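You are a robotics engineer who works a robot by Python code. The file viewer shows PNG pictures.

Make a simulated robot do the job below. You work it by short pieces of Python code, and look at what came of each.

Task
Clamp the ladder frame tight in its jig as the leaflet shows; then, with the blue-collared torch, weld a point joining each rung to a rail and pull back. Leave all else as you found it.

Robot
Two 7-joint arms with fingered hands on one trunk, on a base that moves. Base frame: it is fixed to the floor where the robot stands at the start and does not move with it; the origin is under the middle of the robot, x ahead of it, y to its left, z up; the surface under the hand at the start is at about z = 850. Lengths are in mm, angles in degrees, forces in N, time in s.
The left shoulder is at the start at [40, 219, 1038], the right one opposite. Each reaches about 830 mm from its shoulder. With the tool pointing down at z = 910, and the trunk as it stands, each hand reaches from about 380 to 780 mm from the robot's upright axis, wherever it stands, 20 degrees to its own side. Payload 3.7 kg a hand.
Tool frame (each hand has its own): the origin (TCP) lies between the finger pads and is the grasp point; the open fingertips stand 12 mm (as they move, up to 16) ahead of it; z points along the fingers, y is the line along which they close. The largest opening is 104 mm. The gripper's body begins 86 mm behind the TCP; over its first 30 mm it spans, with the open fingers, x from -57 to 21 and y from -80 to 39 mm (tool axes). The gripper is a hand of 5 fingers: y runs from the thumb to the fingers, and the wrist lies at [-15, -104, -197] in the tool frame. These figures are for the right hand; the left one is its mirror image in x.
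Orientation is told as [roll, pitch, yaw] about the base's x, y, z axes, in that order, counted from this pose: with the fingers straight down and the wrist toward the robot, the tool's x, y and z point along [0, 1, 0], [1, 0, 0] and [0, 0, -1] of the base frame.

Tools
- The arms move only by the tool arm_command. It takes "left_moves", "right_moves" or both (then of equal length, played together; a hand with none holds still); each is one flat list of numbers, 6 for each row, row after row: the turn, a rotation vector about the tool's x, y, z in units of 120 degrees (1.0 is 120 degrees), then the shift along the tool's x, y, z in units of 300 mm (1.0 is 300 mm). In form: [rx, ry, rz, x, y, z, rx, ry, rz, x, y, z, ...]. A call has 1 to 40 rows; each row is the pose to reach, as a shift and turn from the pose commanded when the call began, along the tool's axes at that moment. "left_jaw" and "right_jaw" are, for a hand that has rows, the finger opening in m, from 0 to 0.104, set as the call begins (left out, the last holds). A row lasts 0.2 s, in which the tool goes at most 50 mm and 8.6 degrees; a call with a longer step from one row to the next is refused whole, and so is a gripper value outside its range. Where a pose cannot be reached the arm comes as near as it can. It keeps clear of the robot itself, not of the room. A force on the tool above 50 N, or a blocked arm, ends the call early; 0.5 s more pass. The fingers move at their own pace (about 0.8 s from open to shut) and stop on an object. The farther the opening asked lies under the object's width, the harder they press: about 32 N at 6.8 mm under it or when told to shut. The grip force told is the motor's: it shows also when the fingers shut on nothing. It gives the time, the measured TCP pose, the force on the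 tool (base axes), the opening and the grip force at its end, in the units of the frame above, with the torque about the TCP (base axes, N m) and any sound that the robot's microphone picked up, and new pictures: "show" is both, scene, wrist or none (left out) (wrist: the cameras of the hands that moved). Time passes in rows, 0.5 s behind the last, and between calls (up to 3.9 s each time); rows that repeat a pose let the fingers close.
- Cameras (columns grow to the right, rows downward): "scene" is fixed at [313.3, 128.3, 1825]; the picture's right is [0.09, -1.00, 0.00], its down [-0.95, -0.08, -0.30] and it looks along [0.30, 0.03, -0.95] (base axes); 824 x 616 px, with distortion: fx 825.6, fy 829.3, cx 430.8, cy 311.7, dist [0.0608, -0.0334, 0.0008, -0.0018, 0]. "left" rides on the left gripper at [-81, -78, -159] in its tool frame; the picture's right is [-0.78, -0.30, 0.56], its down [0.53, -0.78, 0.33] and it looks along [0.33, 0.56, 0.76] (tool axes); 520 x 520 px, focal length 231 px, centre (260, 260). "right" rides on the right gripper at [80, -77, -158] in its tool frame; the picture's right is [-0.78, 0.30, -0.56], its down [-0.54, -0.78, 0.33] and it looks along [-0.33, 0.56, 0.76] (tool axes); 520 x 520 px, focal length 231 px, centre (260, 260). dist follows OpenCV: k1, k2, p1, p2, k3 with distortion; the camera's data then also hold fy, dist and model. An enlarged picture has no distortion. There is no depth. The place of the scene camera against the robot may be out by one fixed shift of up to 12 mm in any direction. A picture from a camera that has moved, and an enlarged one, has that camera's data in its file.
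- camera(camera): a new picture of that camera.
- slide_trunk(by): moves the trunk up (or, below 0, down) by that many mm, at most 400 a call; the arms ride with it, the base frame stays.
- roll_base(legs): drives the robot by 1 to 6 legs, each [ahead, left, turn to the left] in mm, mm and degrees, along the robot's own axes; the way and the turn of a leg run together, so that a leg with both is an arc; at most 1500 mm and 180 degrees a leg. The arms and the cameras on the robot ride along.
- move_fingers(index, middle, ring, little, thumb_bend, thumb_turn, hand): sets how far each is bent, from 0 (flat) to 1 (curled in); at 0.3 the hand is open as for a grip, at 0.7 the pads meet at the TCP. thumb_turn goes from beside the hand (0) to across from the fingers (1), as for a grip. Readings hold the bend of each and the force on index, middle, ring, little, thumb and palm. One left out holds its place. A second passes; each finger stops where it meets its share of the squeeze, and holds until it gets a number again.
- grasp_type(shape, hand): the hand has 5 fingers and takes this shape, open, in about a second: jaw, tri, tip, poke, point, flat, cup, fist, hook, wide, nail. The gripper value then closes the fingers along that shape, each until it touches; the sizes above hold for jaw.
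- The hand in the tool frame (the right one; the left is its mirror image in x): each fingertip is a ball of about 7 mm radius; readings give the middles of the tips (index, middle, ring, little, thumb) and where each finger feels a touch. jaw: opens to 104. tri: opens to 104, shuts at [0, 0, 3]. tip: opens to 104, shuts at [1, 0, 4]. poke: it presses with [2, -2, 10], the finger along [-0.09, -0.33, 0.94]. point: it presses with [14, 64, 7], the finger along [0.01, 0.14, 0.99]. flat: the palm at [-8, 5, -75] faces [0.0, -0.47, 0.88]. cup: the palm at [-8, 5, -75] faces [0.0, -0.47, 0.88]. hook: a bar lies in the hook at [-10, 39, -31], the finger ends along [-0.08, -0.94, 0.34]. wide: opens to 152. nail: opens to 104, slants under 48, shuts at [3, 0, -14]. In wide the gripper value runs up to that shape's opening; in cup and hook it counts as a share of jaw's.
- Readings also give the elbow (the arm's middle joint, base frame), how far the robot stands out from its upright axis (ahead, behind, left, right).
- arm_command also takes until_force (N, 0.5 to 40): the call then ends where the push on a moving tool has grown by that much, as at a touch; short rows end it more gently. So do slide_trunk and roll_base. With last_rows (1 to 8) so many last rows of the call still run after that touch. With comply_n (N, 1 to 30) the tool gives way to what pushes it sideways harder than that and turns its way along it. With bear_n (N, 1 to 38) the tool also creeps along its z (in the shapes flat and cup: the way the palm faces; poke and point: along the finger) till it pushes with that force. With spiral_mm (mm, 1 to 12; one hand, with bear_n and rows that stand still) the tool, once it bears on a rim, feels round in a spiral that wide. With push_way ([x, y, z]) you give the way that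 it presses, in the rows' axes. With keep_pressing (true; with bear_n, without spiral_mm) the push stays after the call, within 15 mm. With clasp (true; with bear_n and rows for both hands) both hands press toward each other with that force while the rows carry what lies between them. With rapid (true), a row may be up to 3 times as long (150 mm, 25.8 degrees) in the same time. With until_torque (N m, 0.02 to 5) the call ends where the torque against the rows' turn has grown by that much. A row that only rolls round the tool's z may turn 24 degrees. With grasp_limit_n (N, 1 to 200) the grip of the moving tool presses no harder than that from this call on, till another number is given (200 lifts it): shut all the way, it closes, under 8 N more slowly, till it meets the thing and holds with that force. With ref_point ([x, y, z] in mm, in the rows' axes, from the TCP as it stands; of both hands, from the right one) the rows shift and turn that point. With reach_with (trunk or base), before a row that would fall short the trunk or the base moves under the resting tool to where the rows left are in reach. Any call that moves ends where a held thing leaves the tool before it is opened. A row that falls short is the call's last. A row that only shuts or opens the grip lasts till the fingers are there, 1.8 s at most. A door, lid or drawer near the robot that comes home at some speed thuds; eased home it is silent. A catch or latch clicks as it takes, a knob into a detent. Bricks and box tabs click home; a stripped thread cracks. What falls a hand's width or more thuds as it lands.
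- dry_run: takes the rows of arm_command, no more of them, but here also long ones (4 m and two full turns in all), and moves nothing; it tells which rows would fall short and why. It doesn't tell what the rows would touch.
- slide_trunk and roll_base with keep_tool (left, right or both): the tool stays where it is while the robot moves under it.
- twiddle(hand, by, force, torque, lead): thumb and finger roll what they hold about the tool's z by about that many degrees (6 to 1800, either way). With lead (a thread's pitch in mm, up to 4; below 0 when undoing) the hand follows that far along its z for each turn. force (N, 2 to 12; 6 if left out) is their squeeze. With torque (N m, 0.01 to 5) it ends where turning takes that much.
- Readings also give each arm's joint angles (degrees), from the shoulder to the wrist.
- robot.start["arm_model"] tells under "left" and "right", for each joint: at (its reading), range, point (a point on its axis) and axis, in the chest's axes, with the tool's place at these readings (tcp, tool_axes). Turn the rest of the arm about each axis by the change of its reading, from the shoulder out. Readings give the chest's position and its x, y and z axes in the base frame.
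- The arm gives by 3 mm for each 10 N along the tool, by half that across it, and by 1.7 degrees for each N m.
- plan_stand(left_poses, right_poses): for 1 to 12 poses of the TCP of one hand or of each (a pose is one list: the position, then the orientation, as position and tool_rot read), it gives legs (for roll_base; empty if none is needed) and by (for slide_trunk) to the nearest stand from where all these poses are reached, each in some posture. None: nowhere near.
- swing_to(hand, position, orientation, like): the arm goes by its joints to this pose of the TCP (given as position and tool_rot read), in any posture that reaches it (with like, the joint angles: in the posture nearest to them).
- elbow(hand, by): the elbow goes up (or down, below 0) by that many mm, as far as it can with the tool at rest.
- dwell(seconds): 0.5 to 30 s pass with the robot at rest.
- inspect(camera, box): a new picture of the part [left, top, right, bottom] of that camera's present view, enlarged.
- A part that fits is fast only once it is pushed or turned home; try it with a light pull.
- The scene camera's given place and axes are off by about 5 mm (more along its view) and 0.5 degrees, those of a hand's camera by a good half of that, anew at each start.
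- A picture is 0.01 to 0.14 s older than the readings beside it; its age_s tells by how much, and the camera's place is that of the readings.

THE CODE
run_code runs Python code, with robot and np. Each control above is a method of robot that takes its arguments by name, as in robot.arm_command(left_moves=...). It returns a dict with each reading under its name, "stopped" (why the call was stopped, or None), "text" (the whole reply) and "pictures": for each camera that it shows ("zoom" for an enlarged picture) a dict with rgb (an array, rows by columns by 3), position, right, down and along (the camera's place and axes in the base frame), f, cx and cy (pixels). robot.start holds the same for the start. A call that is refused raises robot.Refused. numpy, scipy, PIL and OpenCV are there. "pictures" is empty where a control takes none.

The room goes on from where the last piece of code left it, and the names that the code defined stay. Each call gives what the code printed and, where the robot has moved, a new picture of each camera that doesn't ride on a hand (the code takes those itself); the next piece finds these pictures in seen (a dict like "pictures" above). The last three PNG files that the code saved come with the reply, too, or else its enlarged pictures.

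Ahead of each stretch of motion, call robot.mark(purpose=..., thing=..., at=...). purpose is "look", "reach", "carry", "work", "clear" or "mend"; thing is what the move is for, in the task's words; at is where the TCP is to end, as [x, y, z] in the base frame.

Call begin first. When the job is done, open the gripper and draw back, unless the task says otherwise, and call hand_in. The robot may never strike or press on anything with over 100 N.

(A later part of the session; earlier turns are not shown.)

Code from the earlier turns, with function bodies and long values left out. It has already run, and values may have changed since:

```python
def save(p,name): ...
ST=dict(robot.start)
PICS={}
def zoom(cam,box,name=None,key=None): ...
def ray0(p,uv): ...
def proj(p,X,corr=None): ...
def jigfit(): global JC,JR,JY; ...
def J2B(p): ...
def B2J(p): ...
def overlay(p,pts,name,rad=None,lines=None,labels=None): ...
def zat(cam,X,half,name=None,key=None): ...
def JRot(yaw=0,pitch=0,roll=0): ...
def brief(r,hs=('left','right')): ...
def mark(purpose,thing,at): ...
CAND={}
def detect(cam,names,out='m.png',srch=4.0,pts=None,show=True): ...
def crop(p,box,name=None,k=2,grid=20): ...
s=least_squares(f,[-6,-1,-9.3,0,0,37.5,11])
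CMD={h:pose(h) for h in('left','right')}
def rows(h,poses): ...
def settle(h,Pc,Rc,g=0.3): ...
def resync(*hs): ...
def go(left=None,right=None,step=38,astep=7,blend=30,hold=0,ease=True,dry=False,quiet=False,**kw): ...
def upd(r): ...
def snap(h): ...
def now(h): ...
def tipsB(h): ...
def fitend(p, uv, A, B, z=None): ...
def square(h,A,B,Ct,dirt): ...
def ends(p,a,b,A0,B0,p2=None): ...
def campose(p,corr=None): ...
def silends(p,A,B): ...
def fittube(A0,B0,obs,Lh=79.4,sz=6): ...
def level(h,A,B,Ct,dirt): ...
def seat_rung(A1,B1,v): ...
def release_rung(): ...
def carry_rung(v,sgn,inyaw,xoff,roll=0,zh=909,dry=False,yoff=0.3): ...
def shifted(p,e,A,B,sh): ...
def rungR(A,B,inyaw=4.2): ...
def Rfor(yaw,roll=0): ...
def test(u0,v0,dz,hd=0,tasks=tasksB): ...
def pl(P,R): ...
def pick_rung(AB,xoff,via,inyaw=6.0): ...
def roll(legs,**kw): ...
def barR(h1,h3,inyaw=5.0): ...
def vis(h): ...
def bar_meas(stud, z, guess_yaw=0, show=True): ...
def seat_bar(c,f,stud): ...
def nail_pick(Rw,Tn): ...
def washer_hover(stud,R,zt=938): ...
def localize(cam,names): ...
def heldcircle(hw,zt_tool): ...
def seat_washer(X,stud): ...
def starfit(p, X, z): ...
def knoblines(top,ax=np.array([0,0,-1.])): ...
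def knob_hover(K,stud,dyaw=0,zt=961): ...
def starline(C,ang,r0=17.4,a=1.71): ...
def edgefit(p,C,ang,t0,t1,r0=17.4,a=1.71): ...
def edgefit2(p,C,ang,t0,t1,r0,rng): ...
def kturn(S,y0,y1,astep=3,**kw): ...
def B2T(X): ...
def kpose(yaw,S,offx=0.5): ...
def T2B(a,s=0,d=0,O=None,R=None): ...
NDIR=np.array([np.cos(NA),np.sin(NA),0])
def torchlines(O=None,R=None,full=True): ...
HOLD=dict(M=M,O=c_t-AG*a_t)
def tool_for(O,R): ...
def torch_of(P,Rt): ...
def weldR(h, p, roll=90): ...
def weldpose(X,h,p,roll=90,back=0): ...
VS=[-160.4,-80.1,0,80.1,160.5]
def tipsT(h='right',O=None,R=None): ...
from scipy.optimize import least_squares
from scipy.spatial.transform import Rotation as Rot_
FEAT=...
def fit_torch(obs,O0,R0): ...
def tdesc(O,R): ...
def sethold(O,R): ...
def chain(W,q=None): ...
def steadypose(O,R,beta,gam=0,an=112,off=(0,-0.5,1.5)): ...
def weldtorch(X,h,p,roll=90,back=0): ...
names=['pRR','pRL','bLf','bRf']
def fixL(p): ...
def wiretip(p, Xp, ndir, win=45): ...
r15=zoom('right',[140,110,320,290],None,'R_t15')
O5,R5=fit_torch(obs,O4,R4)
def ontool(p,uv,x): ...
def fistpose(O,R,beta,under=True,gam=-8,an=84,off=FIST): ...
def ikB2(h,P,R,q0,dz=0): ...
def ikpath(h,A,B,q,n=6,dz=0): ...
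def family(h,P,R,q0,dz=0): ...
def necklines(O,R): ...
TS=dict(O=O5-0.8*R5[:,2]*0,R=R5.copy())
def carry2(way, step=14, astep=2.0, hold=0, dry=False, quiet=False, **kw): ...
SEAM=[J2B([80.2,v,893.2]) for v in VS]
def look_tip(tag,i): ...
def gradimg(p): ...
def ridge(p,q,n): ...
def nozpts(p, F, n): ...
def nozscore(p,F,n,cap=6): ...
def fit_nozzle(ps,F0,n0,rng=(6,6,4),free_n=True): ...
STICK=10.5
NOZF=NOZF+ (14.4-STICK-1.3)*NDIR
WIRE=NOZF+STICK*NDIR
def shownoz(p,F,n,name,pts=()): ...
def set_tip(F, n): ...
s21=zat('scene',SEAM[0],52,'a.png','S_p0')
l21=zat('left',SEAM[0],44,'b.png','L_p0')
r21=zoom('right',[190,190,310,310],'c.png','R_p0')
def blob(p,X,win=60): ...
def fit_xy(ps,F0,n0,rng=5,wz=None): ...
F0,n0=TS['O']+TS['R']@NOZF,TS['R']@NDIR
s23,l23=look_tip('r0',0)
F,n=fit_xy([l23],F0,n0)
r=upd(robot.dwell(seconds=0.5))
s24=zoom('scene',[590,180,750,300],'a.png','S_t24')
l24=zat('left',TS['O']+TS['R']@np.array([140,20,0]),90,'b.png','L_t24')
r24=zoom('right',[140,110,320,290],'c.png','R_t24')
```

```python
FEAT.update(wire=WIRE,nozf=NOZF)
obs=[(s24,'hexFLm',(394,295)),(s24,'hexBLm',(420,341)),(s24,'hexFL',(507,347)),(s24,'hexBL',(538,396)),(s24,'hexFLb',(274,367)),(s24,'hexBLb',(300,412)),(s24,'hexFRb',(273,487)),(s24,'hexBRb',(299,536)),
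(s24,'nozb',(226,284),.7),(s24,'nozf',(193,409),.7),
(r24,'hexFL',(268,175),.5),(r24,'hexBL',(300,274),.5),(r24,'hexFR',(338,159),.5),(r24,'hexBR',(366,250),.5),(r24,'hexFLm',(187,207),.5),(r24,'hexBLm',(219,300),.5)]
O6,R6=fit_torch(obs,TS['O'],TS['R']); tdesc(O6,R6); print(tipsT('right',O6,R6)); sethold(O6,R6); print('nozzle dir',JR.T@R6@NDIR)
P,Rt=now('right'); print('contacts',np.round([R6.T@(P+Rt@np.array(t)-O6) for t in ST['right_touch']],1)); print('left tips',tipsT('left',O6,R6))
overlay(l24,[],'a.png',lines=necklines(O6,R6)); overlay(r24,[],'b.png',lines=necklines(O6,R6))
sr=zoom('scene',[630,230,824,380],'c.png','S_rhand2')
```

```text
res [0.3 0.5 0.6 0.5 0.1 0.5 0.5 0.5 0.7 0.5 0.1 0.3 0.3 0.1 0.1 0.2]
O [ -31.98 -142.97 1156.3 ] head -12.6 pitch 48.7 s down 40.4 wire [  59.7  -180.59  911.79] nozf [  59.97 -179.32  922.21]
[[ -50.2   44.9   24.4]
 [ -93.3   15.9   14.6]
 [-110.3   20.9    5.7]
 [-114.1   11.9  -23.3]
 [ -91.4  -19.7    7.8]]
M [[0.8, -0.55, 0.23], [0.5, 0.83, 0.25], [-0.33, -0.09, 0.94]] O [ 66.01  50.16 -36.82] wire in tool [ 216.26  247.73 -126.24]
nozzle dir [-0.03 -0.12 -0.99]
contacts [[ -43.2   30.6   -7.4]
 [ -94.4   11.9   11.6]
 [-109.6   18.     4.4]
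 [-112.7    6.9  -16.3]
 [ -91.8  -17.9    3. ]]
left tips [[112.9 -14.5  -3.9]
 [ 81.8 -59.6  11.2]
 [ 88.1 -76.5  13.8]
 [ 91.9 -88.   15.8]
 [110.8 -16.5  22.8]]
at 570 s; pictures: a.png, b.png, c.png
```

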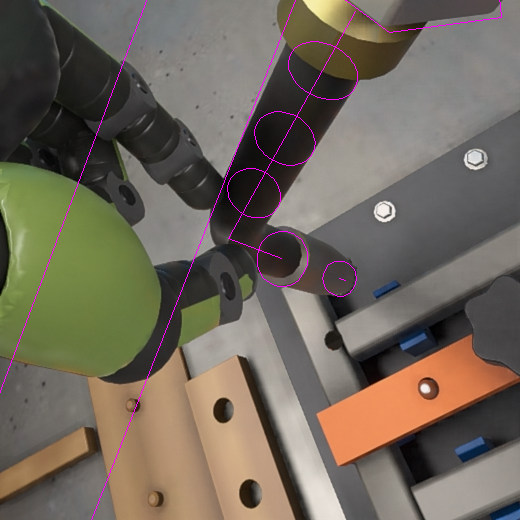

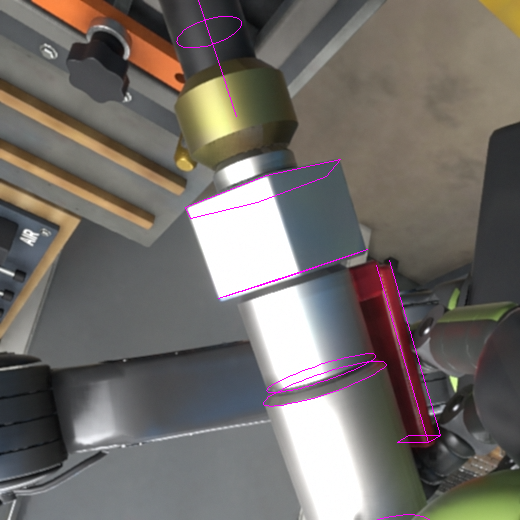

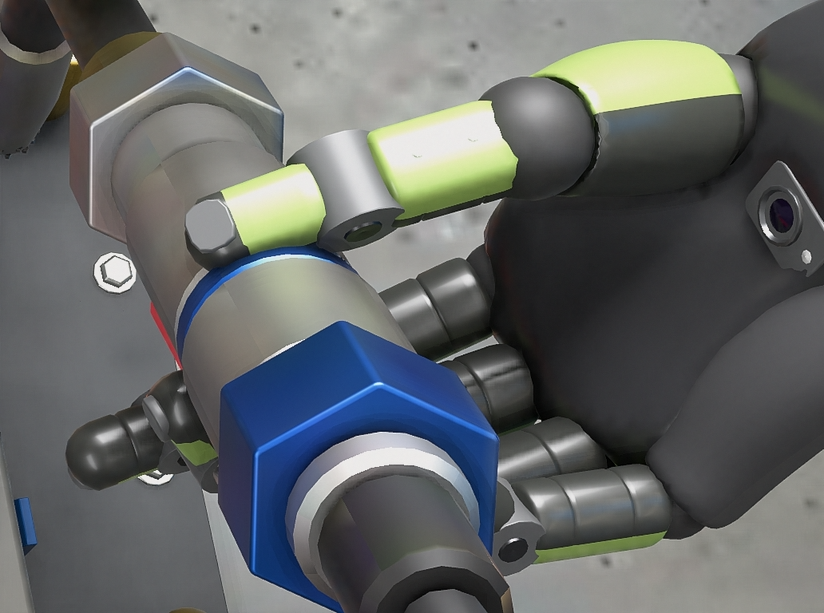

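```python
ORI={1:(0,46,88),2:(6,46,90),3:(12,46,95),4:(16,46,98)}
q=np.array(ST['right_joint angles']); A=CMD['right']; cs=campose(s24)[0]
for i in (1,2,3,4):
    B=weldpose(SEAM[i],*ORI[i]); q,e,m,el=ikpath('right',A,B,q,3); A=B; O,R=torch_of(*B)
    # how far the scene camera's sight of the nozzle's mouth passes from the handle's axis
    F=O+R@NOZF; w=(cs-F)/np.linalg.norm(cs-F); dist=[np.linalg.norm(np.cross(O+a*R[:,0]-F,w)) for a in (100,0,-90,-160,-230)]
    print(i,q,e,m,np.round(el),np.round(B2J(B[0])),'hose',np.round(B2J(O-210*R[:,0])),np.round(dist))
resync('left'); Pc,Rc=CMD['left']
LP=(J2B([108,295,950]),JRot(-71,0))
WL=[(Pc+JR@np.array([12,8,45]),Rc,25),(J2B([95,60,1110]),JRot(-85,0),60),(J2B([105,250,1010]),JRot(-74,0),40),LP]
WR=[weldpose(J2B([63,-172,934]),-11,48,86)+(12,),weldpose(J2B([78,-100,932]),*ORI[1])+(15,),weldpose(SEAM[1]+[0,0,22],*ORI[1])]
d=go(left=WL,right=WR,step=34,dry=True)
```

```text
1 [105.  22. -67.  90. -21.  71. -37.] 0 40 [-198. -481. 1109.] [ -84.  -70. 1204.] hose [-174.  -77. 1285.] [ 32.  48.  82. 111. 140.]
2 [106.  12. -69.  84. -19.  69. -40.] 0 35 [-171. -435. 1119.] [ -84.  -10. 1205.] hose [-172.  -27. 1285.] [ 27.  42.  77. 106. 136.]
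3 [107.   4. -72.  79. -16.  65. -46.] 0 27 [-153. -392. 1124.] [ -80.   44. 1205.] hose [-167.   20. 1285.] [ 27.  39.  73. 101. 130.]
4 [110.  -7. -77.  70.  -9.  63. -53.] 0 16 [-143. -335. 1137.] [ -76.  109. 1205.] hose [-161.   78. 1284.] [ 25.  30.  63.  90. 118.]
18 rows; every row is in reach
left fingertips at the last pose, as now bent (base frame): [[633.0, 384.0, 944.0], [633.0, 405.0, 996.0], [645.0, 415.0, 1004.0], [653.0, 423.0, 1010.0], [620.0, 409.0, 946.0]]
right fingertips at the last pose, as now bent (base frame): [[497.0, 14.0, 1159.0], [491.0, 4.0, 1212.0], [477.0, -9.0, 1220.0], [488.0, -35.0, 1230.0], [518.0, 4.0, 1235.0]]
at 570 s; pictures: scene
```

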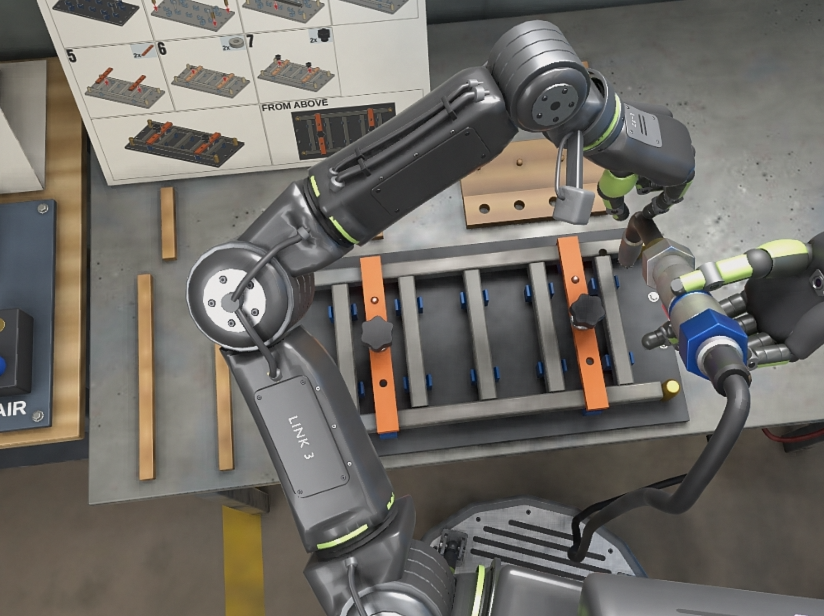

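```python
mark('carry','blue-collared torch',WR[-1][0])
r=go(left=WL,right=WR,step=34,hold=3,left_jaw=0.045); print(ST['right_touch'],ST['right_bend'])
```

```text
t 575.2 stopped: None
  left J [112.21 295.46 948.6 ] rot [ -0.1   -0.3  -71.23] F [-0.02 -0.1  -0.6 ] T [0.   0.   0.02] gap 43.9 grip 0.1 ff [0.0, 0.0, 0.0, 0.0, 0.0, 0.0] q [121.  93. -96.  84. 117. -94. -53.]
  right J [ -84.44  -68.36 1225.3 ] rot [-143.1    70.1   139.57] F [  0.8   -0.58 -11.3 ] T [ 0.04 -0.17  0.03] gap 74.6 grip 27.4 ff [1.5, 12.4, 11.9, 9.6, 19.5, 0.0] q [114.  23. -77.  87. -10.  71. -43.]
  > left joints allow a turn about the tool's z of: [40.0, -120.0]
  > right joints allow a turn about the tool's z of: [360.0, -280.0]
  > heard: click
[[13.4, 49.8, -39.1], [-14.1, 16.5, 4.1], [-30.9, 10.7, 1.4], [-33.7, -5.8, -15.9], [2.2, -10.1, -2.0]] [0.15, 0.59, 0.63, 0.77, 0.68, 1.0]
at 575 s; pictures: scene
```

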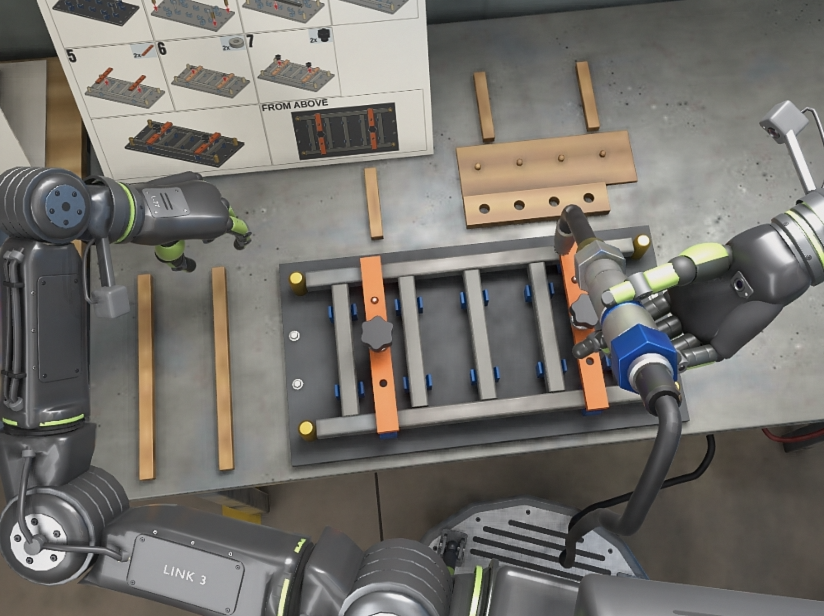

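```python
names=['pRR','pRL','bLf','bRf']; ims=detect('left',names,'c.png'); localize('left',names); LREF=PICS[CAND['left']['pRL'][0]]
def sight(tag,Xp=None):
    O,R=torch_of(*CMD['right']); Xp=O+R@WIRE if Xp is None else Xp
    s=zat('scene',Xp-20*(R@NDIR),52,None,'S_'+tag); l=fixL(zat('left',Xp-8*(R@NDIR),44,None,'L_'+tag)); return s,l,Xp,R@NDIR
s,l,Xp,n0=sight('h1')
shownoz(s,Xp-STICK*n0,n0,'a.png',[SEAM[1]]); shownoz(l,Xp-STICK*n0,n0,'b.png',[SEAM[1]])
```

```text
Traceback (most recent call last):
  File "code199", line 1, in <module>
    names=['pRR','pRL','bLf','bRf']; ims=detect('left',names,'c.png'); localize('left',names); LREF=PICS[CAND['left']['pRL'][0]]
                                                                       ~~~~~~~~^^^^^^^^^^^^^^
  File "code112", line 5, in localize
    ob=[(PICS[CAND[cam][n][0]],PTS[n],CAND[cam][n][1]) for n in names]; p0=ob[0][0]; key=(cam,)+tuple(float(v) for v in np.round(p0['position'],1))
              ~~~~~~~~~^^^
KeyError: 'bRf'
at 577 s; pictures: c.png
```

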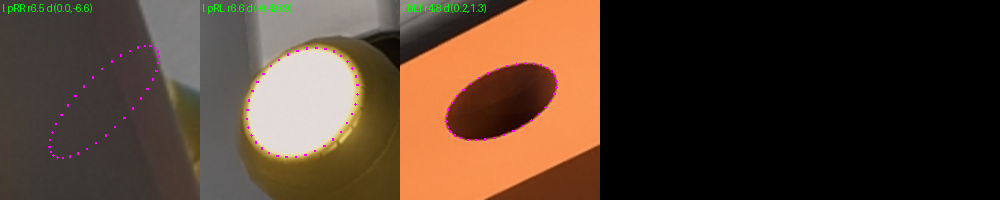

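```python
localize('left',['pRL','bLf']); LREF=PICS[CAND['left']['pRL'][0]]
def sight(tag,Xp=None):
    O,R=torch_of(*CMD['right']); Xp=O+R@WIRE if Xp is None else Xp
    s=zat('scene',Xp-20*(R@NDIR),52,None,'S_'+tag); l=fixL(zat('left',Xp-8*(R@NDIR),44,None,'L_'+tag)); return s,l,Xp,R@NDIR
s,l,Xp,n0=sight('h1'); rr=zoom('right',[150,110,330,290],'c.png','R_h1')
shownoz(s,Xp-STICK*n0,n0,'a.png',[SEAM[1]]); shownoz(l,Xp-STICK*n0,n0,'b.png',[SEAM[1]])
```

```text
cam shift J [ 0.07 -0.31  0.56] [ 0.04 -0.01 -0.02] res [-0.2 -0.   0.  -0.1]
at 577 s; pictures: c.png, a.png, b.png
```

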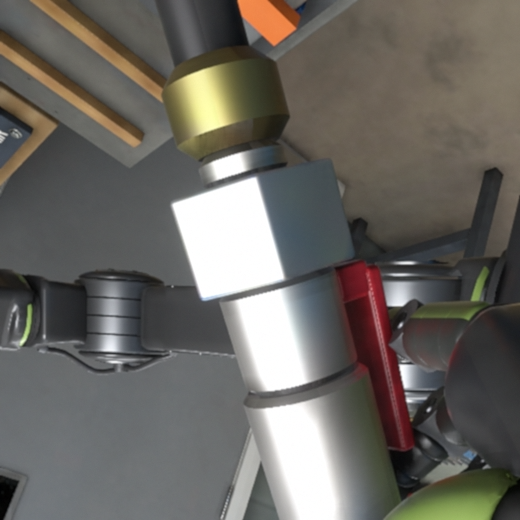

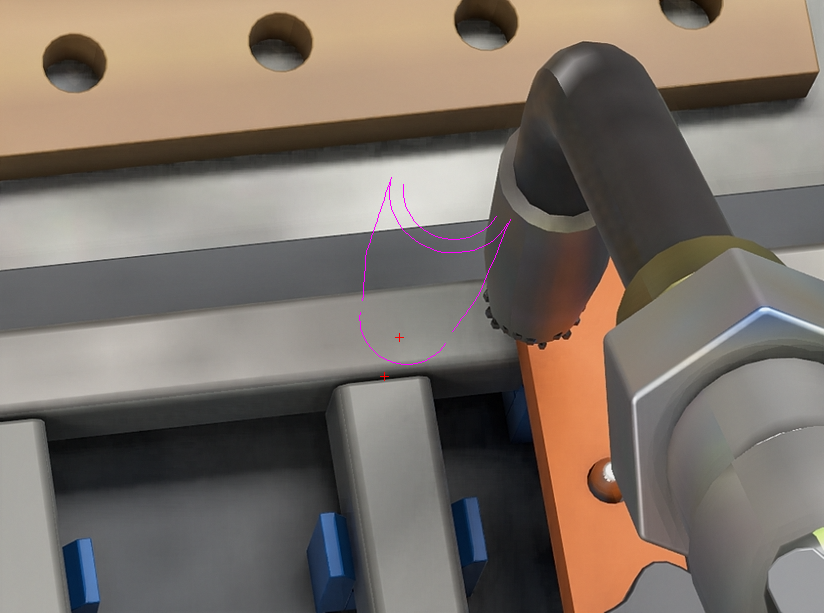

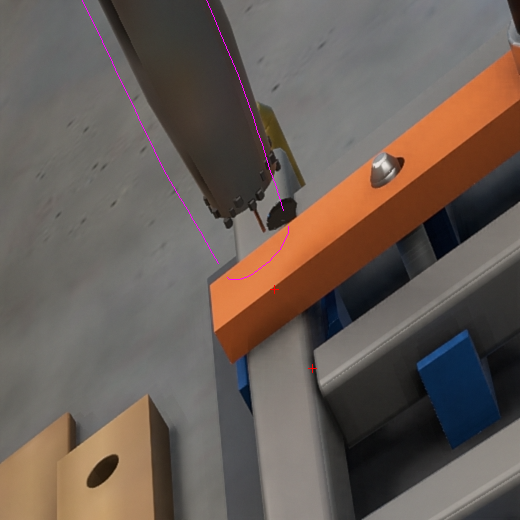

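```python
rz=zoom('right',[200,150,310,280],None,'R_h1z'); crop(rr,[150,130,450,480],'a.png',2.5); crop(s,[560,220,824,580],'b.png',2.5); crop(l,[180,140,340,300],'c.png',4)
```

```text
at 577 s; pictures: a.png, b.png, c.png
```

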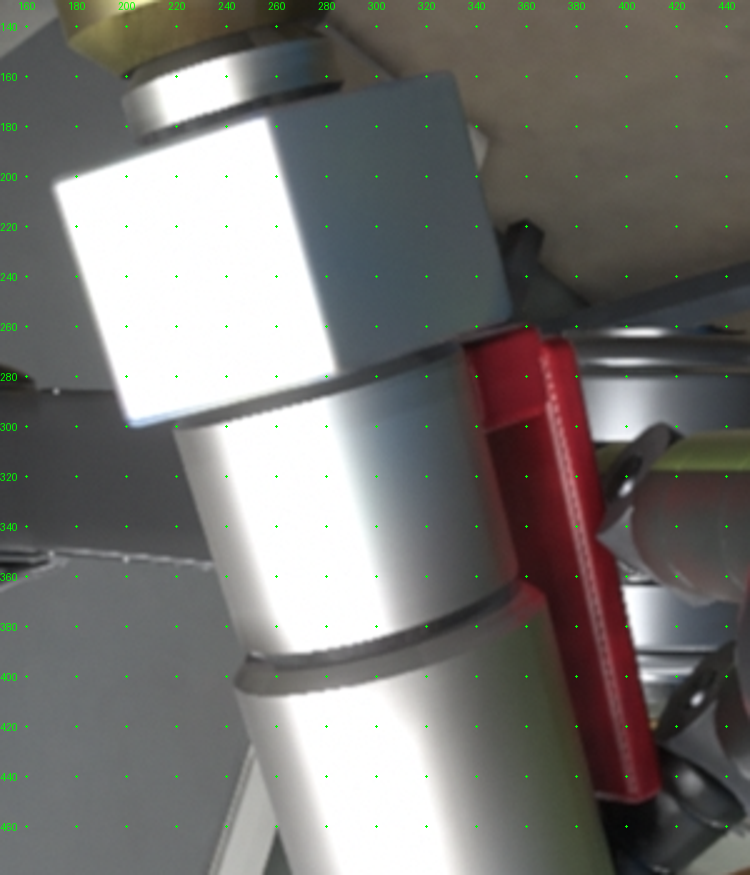

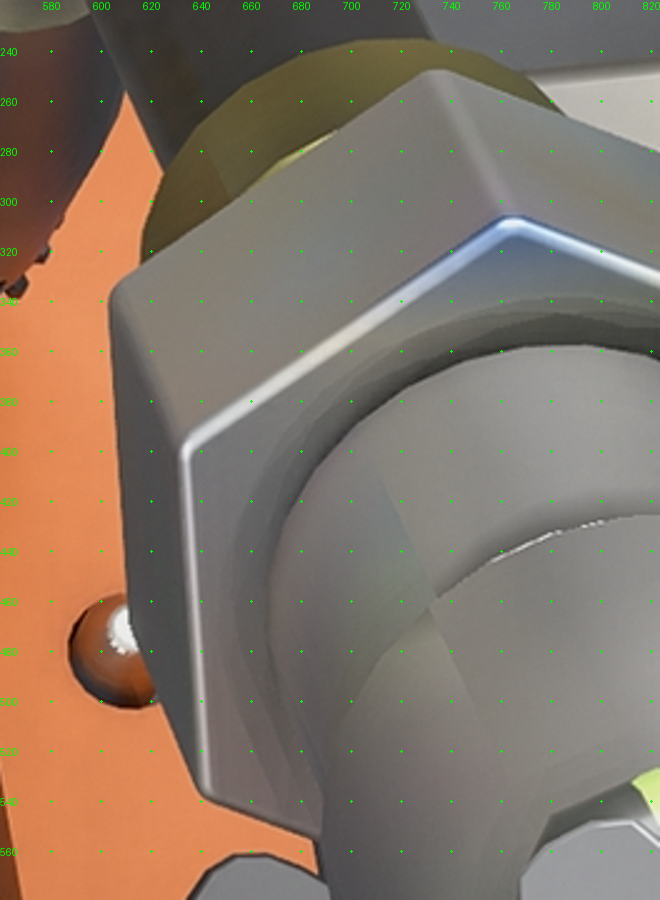

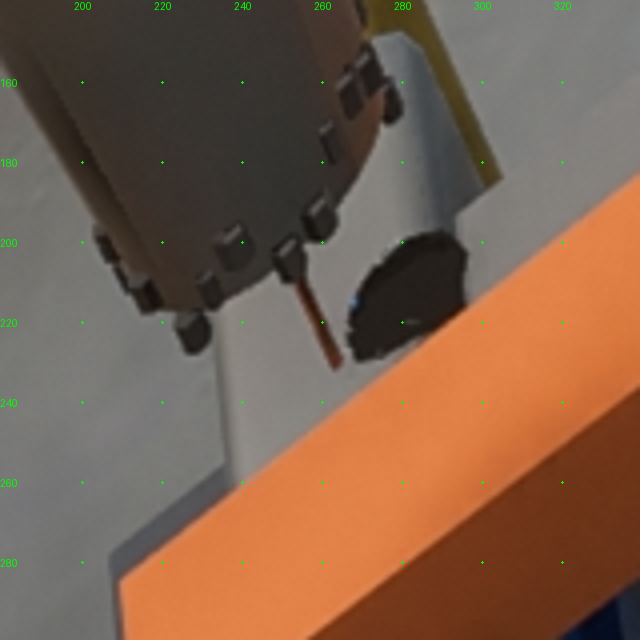

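```python
obs=[(s,'hexFLm',(735,247)),(s,'hexBLm',(765,309)),(s,'hexFLb',(604,337)),(s,'hexBLb',(634,398)),(s,'hexBRb',(641,538)),(s,'nozb',(552,178),.7),(s,'nozf',(532,303),.7),(l,'wire',(263.5,231),1.),
(rr,'hexFL',(256,177),.5),(rr,'hexBL',(285,279),.5),(rr,'hexFR',(330,158),.5),(rr,'hexBR',(355,256),.5),(rr,'hexFLm',(171,203),.5),(rr,'hexBLm',(202,300),.5)]
O7,R7=fit_torch(obs,O6,R6); tdesc(O7,R7); print(tipsT('right',O7,R7)); sethold(O7,R7)
P,Rt=now('right'); print('contacts',np.round([R7.T@(P+Rt@np.array(t)-O7) for t in ST['right_touch']],1))
def lever(p,hexuv,front,end,O,R):
    # pose from this picture's hex corners (with the given pose as a weak prior), then the lever's top outer edge
    def f(x):
        Rr=Rot_.from_rotvec(x[3:]).as_matrix()@R; e=[(proj(p,O+x[:3]+Rr@np.array(FEAT[k]))-uv) for k,uv in hexuv.items()]; return np.r_[np.ravel(e),x[:3]/1.0,x[3:]/0.006]
    x=least_squares(f,np.zeros(6),x_scale=[1,1,1,.01,.01,.01]).x; Rr=Rot_.from_rotvec(x[3:]).as_matrix()@R; Oo=O+x[:3]; o,Rc=campose(p); out=[]
    for uv in(front,end):
        d=Rr.T@(Rc@ray0(p,uv)); oo=Rr.T@(o-Oo); out.append(oo+d*(-6.5-oo[2])/d[2])
    print(np.round(out,1).tolist(),'angle',round(np.degrees(np.arctan2(out[0][1]-out[1][1],out[0][0]-out[1][0])),1))
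lever(rr,dict(hexFL=(256,177),hexBL=(285,279),hexFR=(330,158),hexBR=(355,256),hexFLm=(171,203),hexBLm=(202,300)),(379,268),(413,443),O7,R7)
lever(r24,dict(hexFL=(268,175),hexBL=(300,274),hexFR=(338,159),hexBR=(366,250),hexFLm=(187,207),hexBLm=(219,300)),(391,267),(435,439),O6,R6)
lever(r15,dict(hexFL=(231,193),hexBL=(270,288),hexFR=(299,171),hexBR=(334,259),hexFLm=(152,232),hexBLm=(193,319)),(361,274),(414,436),O5,R5)
crop(r15,[280,240,460,480],'a.png',3); crop(r21,[230,30,450,360],'b.png',2.5); crop(PICS['R_t14'],[300,200,500,440],'c.png',3)
```

```text
res [0.8 0.8 0.2 0.3 0.5 1.  0.5 0.2 0.4 0.3 0.8 0.5 0.7 0.5]
O [ -27.21  -83.58 1156.97] head -4.7 pitch 45.9 s down 43.5 wire [  80.38 -105.42  917.07] nozf [  79.97 -104.37  927.51]
[[ -40.8   51.3   28.7]
 [ -93.8   13.6   16.7]
 [-109.3   19.5    7.2]
 [-113.1   11.2  -20.9]
 [ -91.7  -20.7    9.3]]
M [[0.79, -0.56, 0.25], [0.48, 0.81, 0.32], [-0.38, -0.13, 0.91]] O [ 64.76  47.49 -42.86] wire in tool [ 209.8   240.28 -149.63]
contacts [[ -39.6   28.6   -7.8]
 [ -93.7   11.    14.5]
 [-108.7   16.1    6.1]
 [-112.4    6.6  -15.7]
 [ -91.3  -19.     4.3]]
[[-17.9, 30.3, -6.5], [-70.4, 27.2, -6.5]] angle 3.4
[[-18.0, 30.9, -6.5], [-71.3, 28.3, -6.5]] angle 2.8
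[[-18.3, 30.1, -6.5], [-69.2, 26.0, -6.5]] angle 4.5
at 577 s; pictures: a.png, b.png, c.png
```

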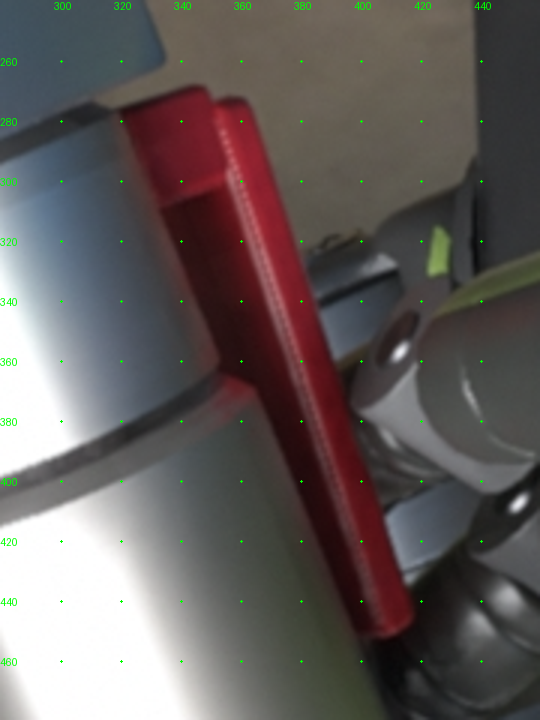

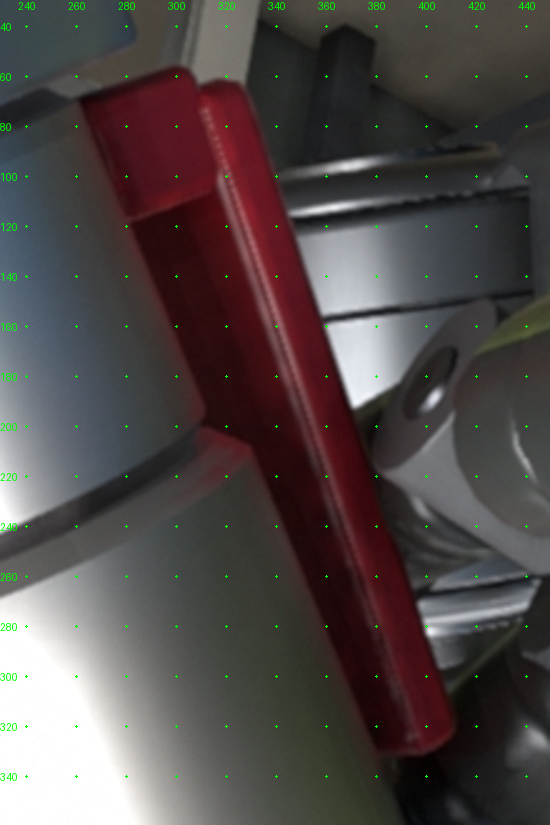

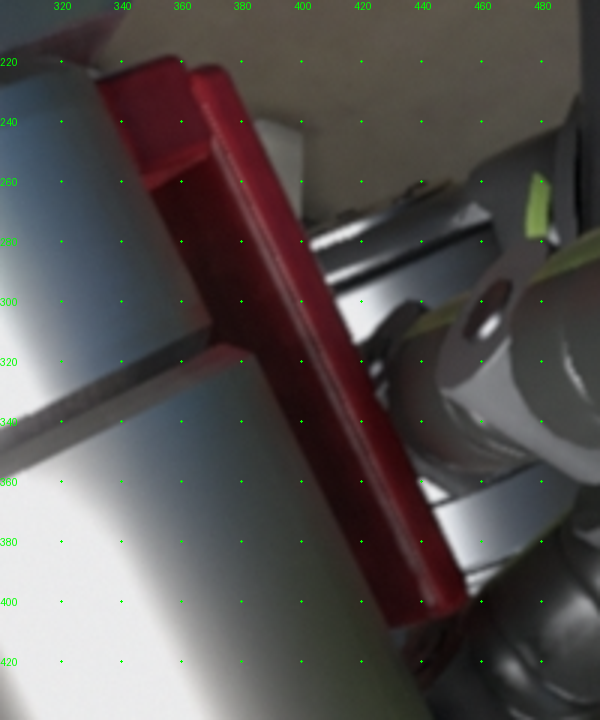

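```python
def measure_tip(tag,i,show=True,win=45):
    s,l,Xp,n0=sight(tag); uv,sc=wiretip(l,Xp,n0,win); o,Rc=campose(l); d=Rc@ray0(l,uv); d/=np.linalg.norm(d); t0=(Xp-o)@d; best=[]
    for t in np.arange(-30,30.1,0.4):
        for a in(-2,-1,0,1,2):
            for b in(-2,-1,0,1,2):
                if (a or b) and abs(round(t/0.4))%2: continue
                n=n0+JR@np.array([a,b,0])/70; n/=np.linalg.norm(n); best.append((nozscore(s,o+(t0+t)*d-STICK*n,n),t,n))
    best.sort(key=lambda x:-x[0]); sc2,t,n=best[0]; X=o+(t0+t)*d
    print(tag,'tip',B2J(X),'to seam',JR.T@(X-SEAM[i]),'vs model',JR.T@(X-Xp),'scores',round(sc,1),round(sc2,1),'dir',np.round(JR.T@n,2))
    if show: shownoz(s,X-STICK*n,n,'a.png',[SEAM[i]]); shownoz(l,X-STICK*n,n,'b.png',[SEAM[i]])
    return X,n,Xp
def update_hold(X):
    # turn the held torch's model about the grip so that its tip is at X (rest as a shift)
    P,Rt=CMD['right']; O,R=torch_of(P,Rt); G=O-97*R[:,0]; a=O+R@WIRE-G; b=X-G; ax=np.cross(a,b); Q=Rot_.from_rotvec(ax/np.linalg.norm(ax)*np.arctan2(np.linalg.norm(ax),a@b)).as_matrix(); R=Q@R; O=X-R@WIRE
    HOLD['M']=Rt.T@R; HOLD['O']=Rt.T@(O-P)
def tipnow():
    O,R=torch_of(*CMD['right']); return O+R@WIRE
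def tipgo(pts,step=6,hold=3,**kw):
    P,Rt=CMD['right']; X=tipnow(); return go(right=[(P+np.array(p)-X,Rt,6) for p in pts],step=step,hold=hold,**kw)
SEAM=[J2B([79.4,v,893.2]) for v in VS]
mark('work','rung',CMD['right'][0]+SEAM[1]-tipnow())
r=tipgo([SEAM[1]+[0,0,22]+JR@[0,-6,0],SEAM[1]+[0,0,11]],step=5); print(ST['right_touch'],ST['right_bend'])
X,n,Xp=measure_tip('h1b',1)
```

```text
t 579.1 stopped: None
  right J [ -85.3   -42.74 1213.1 ] rot [-143.1    70.1   139.57] F [ -0.49   0.1  -10.4 ] T [ 0.01 -0.16  0.02] gap 74.7 grip 27.4 ff [1.6, 12.2, 12.0, 9.4, 19.5, 0.0] q [114.  21. -77.  89. -11.  66. -43.]
  > right joints allow a turn about the tool's z of: [360.0, -280.0]
[[14.3, 50.5, -38.3], [-13.2, 17.2, 3.4], [-30.6, 11.2, 2.2], [-35.0, -6.4, -16.7], [2.8, -9.8, -1.8]] [0.15, 0.59, 0.63, 0.77, 0.68, 1.0]
h1b tip [ 79.34 -81.03 902.39] to seam [-0.06 -0.93  9.19] vs model [-0.06 -0.93 -1.81] scores 10.1 10.7 dir [ 0.02 -0.09 -1.  ]
at 579 s; pictures: scene, a.png, b.png
```

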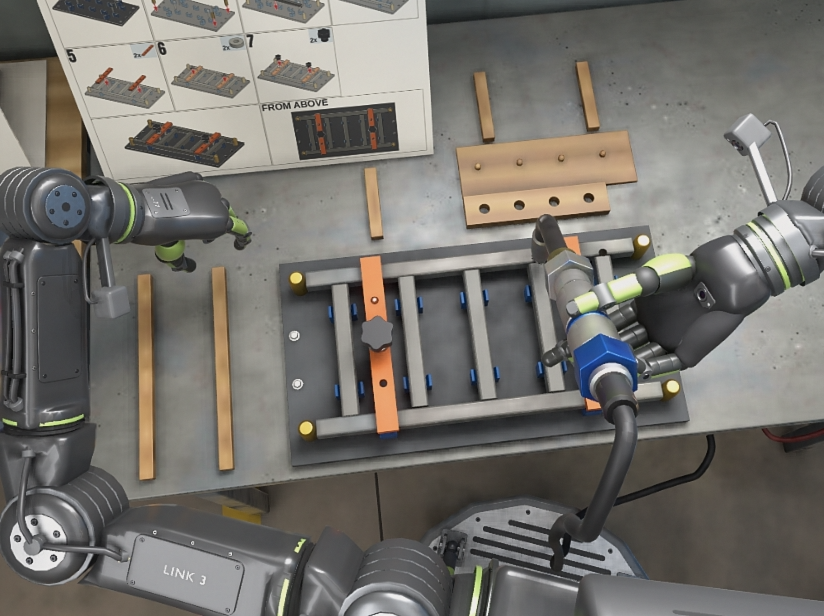

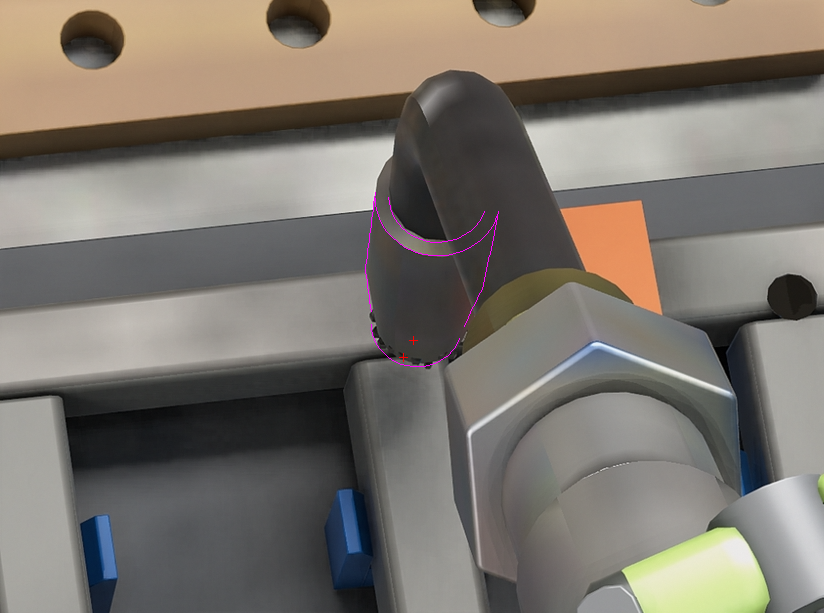

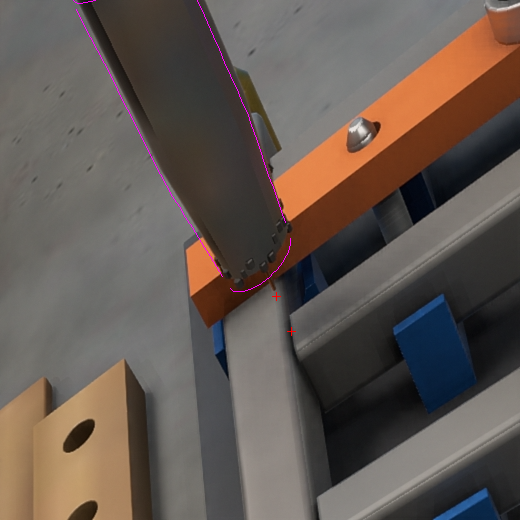

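```python
def arcing(p,X,ref):
    u,v=proj(p,X).astype(int); a=p['rgb'][max(0,v-14):v+14,max(0,u-14):u+14].astype(float); b=ref['rgb'][max(0,v-14):v+14,max(0,u-14):u+14].astype(float)
    return float((a.min(2)>235).mean()-(b.min(2)>235).mean()),float(a.mean()-b.mean())
def weld(i,dz=0.8,lift=26):
    ref=fixL(snap('left')); mark('work','rung',CMD['right'][0]+SEAM[i]-tipnow())
    r=tipgo([SEAM[i]+[0,0,dz]],step=3.5,hold=0); t0=r['time']
    l=fixL(zat('left',SEAM[i]+[0,0,8],44,None,'L_w%d'%i)); full=fixL(snap('left')); a=arcing(full,SEAM[i],ref); print('arc?',a)
    if a[0]>0.03 or a[1]>20:
        P,Rt=CMD['right']; up=[(P+[0,0,z],Rt) for z in (0,0,0,0,0,0,2,6,12,18,23,lift)]
        r=upd(robot.arm_command(right_moves=rows('right',up))); settle('right',*up[-1]); brief(r,['right']); print('arc from about',t0-0.5,'lifted by',r['time'])
        return True,l
    return False,l
crop(l,[220,220,340,340],'c.png',5)
ok,lw=weld(1); overlay(lw,[SEAM[1]],'b.png'); sb=zat('scene',SEAM[1],52,'a.png','S_b1')
```

```text
t 580.4 stopped: None
  right J [ -85.48  -42.6  1202.4 ] rot [-143.1    70.1   139.57] F [  0.28   0.35 -11.6 ] T [ 0.03 -0.16  0.05] gap 74.7 grip 26.9 ff [1.6, 12.2, 11.9, 9.3, 19.6, 0.0] q [113.  21. -77.  90. -12.  66. -44.]
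  > right joints allow a turn about the tool's z of: [360.0, -280.0]
arc? (0.0, -9.617346938775512)
at 580 s; pictures: scene, c.png, b.png, a.png
```

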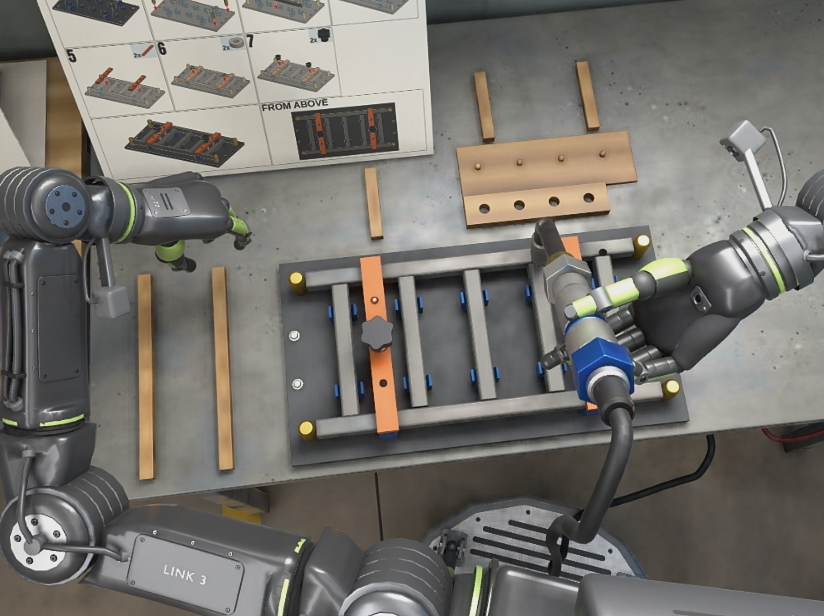

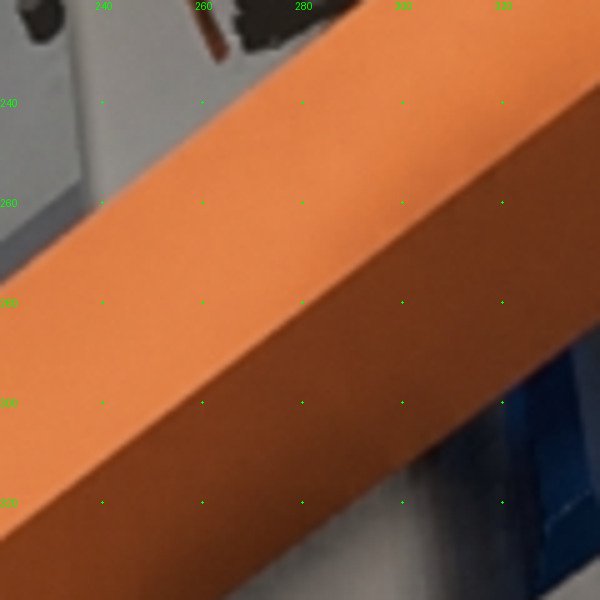

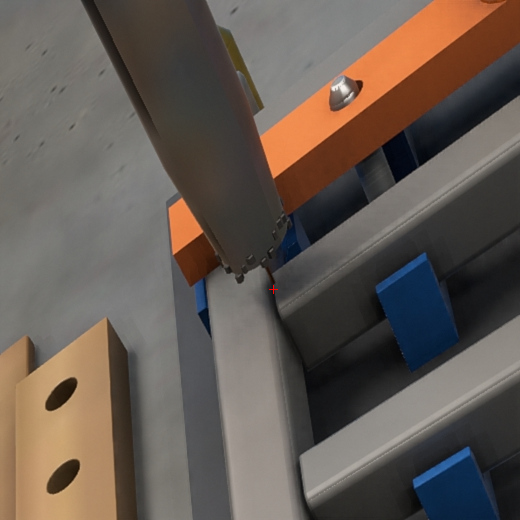

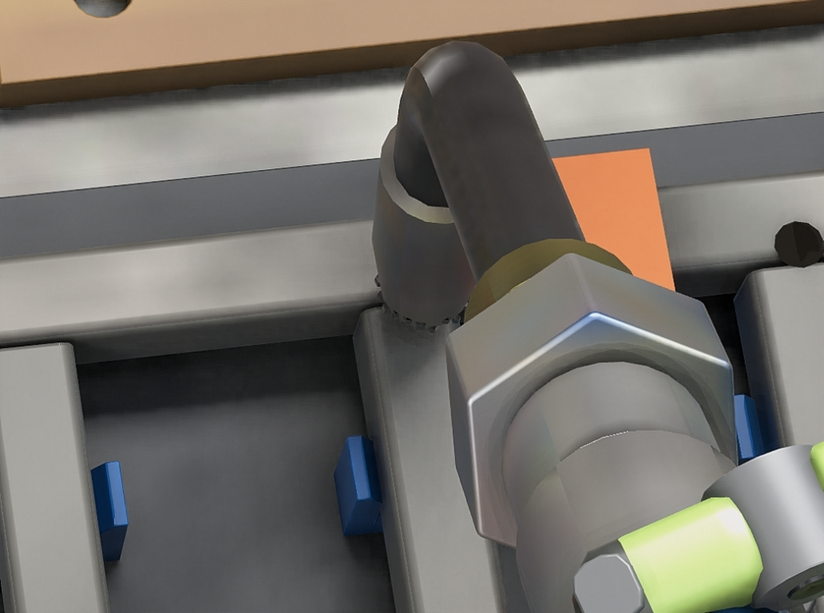

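```python
r=tipgo([SEAM[1]+[0,0,42]+JR@[0,10,0]],step=10,hold=0)
r=upd(robot.move_fingers(hand='right',index=0.40)); brief(r,['right']); print(ST['right_touch'],ST['right_bend'])
r=upd(robot.dwell(seconds=1.5)); brief(r,['right']); print(ST['right_touch'],ST['right_bend'])
s,l,Xp,n0=sight('h1c'); rr=zoom('right',[150,110,330,290],'c.png','R_h1c')
shownoz(s,Xp-STICK*n0,n0,'a.png',[SEAM[1]]); shownoz(l,Xp-STICK*n0,n0,'b.png',[SEAM[1]])
```

```text
t 582.3 stopped: None
  right J [ -84.97  -32.38 1242.6 ] rot [-143.3    70.2   139.37] F [  0.    0.  -10.6] T [ 0.02 -0.24  0.08] gap 74.8 grip 26.4 ff [1.3, 11.8, 12.2, 9.6, 19.4, 0.1] q [117.  18. -76.  84. -10.  68. -41.]
  > right joints allow a turn about the tool's z of: [360.0, -250.0]
t 583.6 stopped: None
  right J [ -85.89  -33.83 1243.  ] rot [-143.4    70.2   139.37] F [ -0.16  -0.27 -12.1 ] T [ 0.08 -0.19  0.06] gap 70.4 grip 21.4 ff [2.8, 10.1, 11.3, 4.1, 14.3, 0.0] q [117.  18. -76.  84. -10.  68. -41.]
[[14.5, 49.3, -38.5], [-13.0, 14.6, 3.0], [-31.2, 10.1, 2.0], [-30.9, -8.1, -19.0], [2.3, -9.9, -2.9]] [0.18, 0.6, 0.63, 0.78, 0.67, 1.0]
t 585.1 stopped: None
  right J [ -85.89  -33.83 1243.  ] rot [-143.4    70.2   139.37] F [  0.2   -0.04 -10.7 ] T [ 0.03 -0.19  0.01] gap 67.1 grip 25.0 ff [1.9, 11.7, 12.3, 8.6, 16.0, 0.1] q [117.  18. -76.  84. -10.  68. -41.]
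[[13.8, 48.9, -38.3], [-12.3, 15.2, 2.2], [-31.1, 11.0, 1.2], [-31.5, -7.4, -17.6], [0.9, -9.9, -2.2]] [0.22, 0.6, 0.63, 0.78, 0.67, 1.0]
at 585 s; pictures: scene, c.png, a.png, b.png
```

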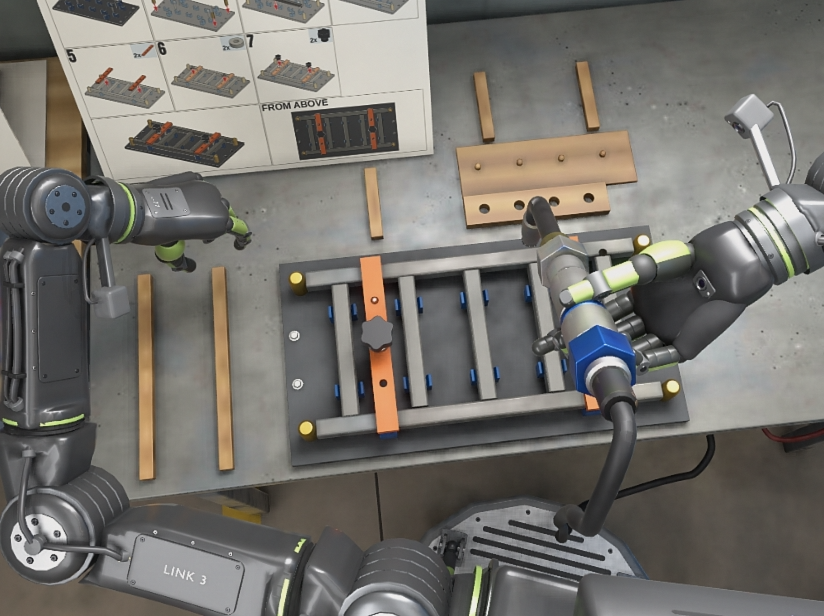

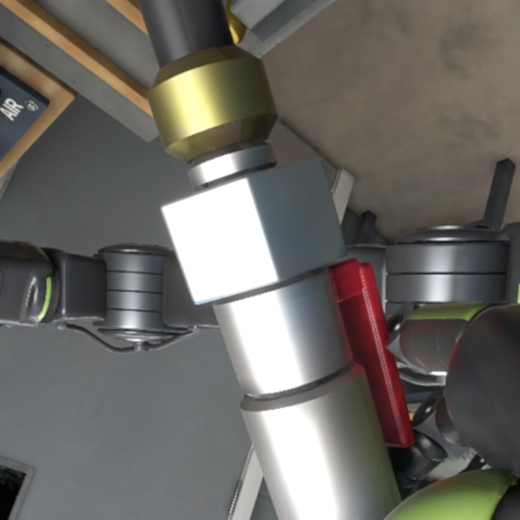

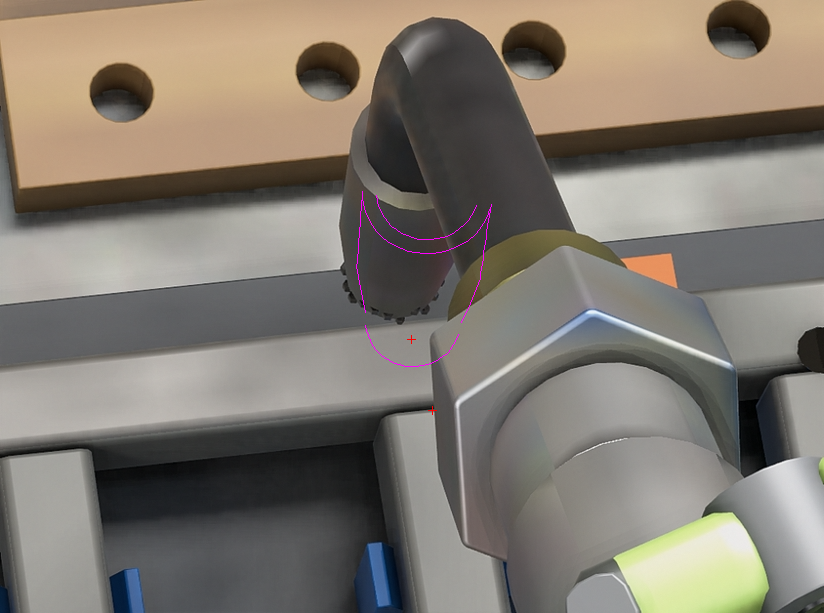

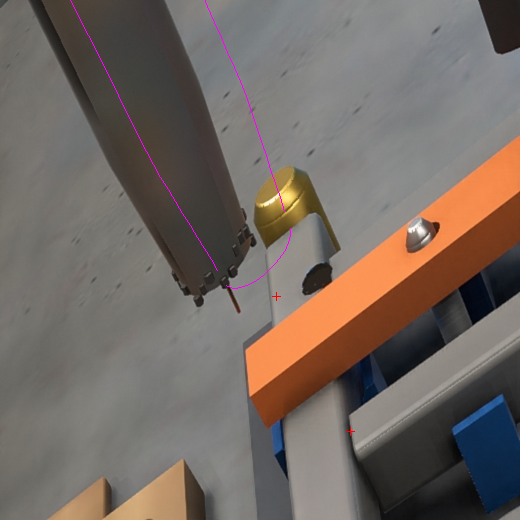

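```python
r=upd(robot.dwell(seconds=1.0)); brief(r,['right']); print(ST['right_touch'],ST['right_bend'],ST['right_fingertips'])
rr2=zoom('right',[200,150,310,280],'c.png','R_h1d'); save(PICS['R_h1z'],'b.png')
```

```text
t 586.3 stopped: None
  right J [ -85.89  -33.83 1243.  ] rot [-143.4    70.2   139.37] F [  0.1   -0.02 -11.4 ] T [ 0.06 -0.21  0.04] gap 67.0 grip 25.3 ff [1.9, 11.7, 12.3, 8.7, 16.0, 0.1] q [117.  18. -76.  84. -10.  68. -41.]
[[12.9, 49.0, -38.3], [-12.5, 14.3, 1.9], [-31.2, 10.9, 1.9], [-31.9, -7.7, -18.5], [0.7, -10.6, -2.3]] [0.22, 0.6, 0.63, 0.78, 0.67, 1.0] [[9.5, 71.2, -2.8], [-14.2, 17.9, 5.8], [-33.0, 13.6, 2.2], [-36.6, -6.7, -24.1], [2.8, -10.4, 3.0]]
at 586 s; pictures: scene, c.png, b.png
```

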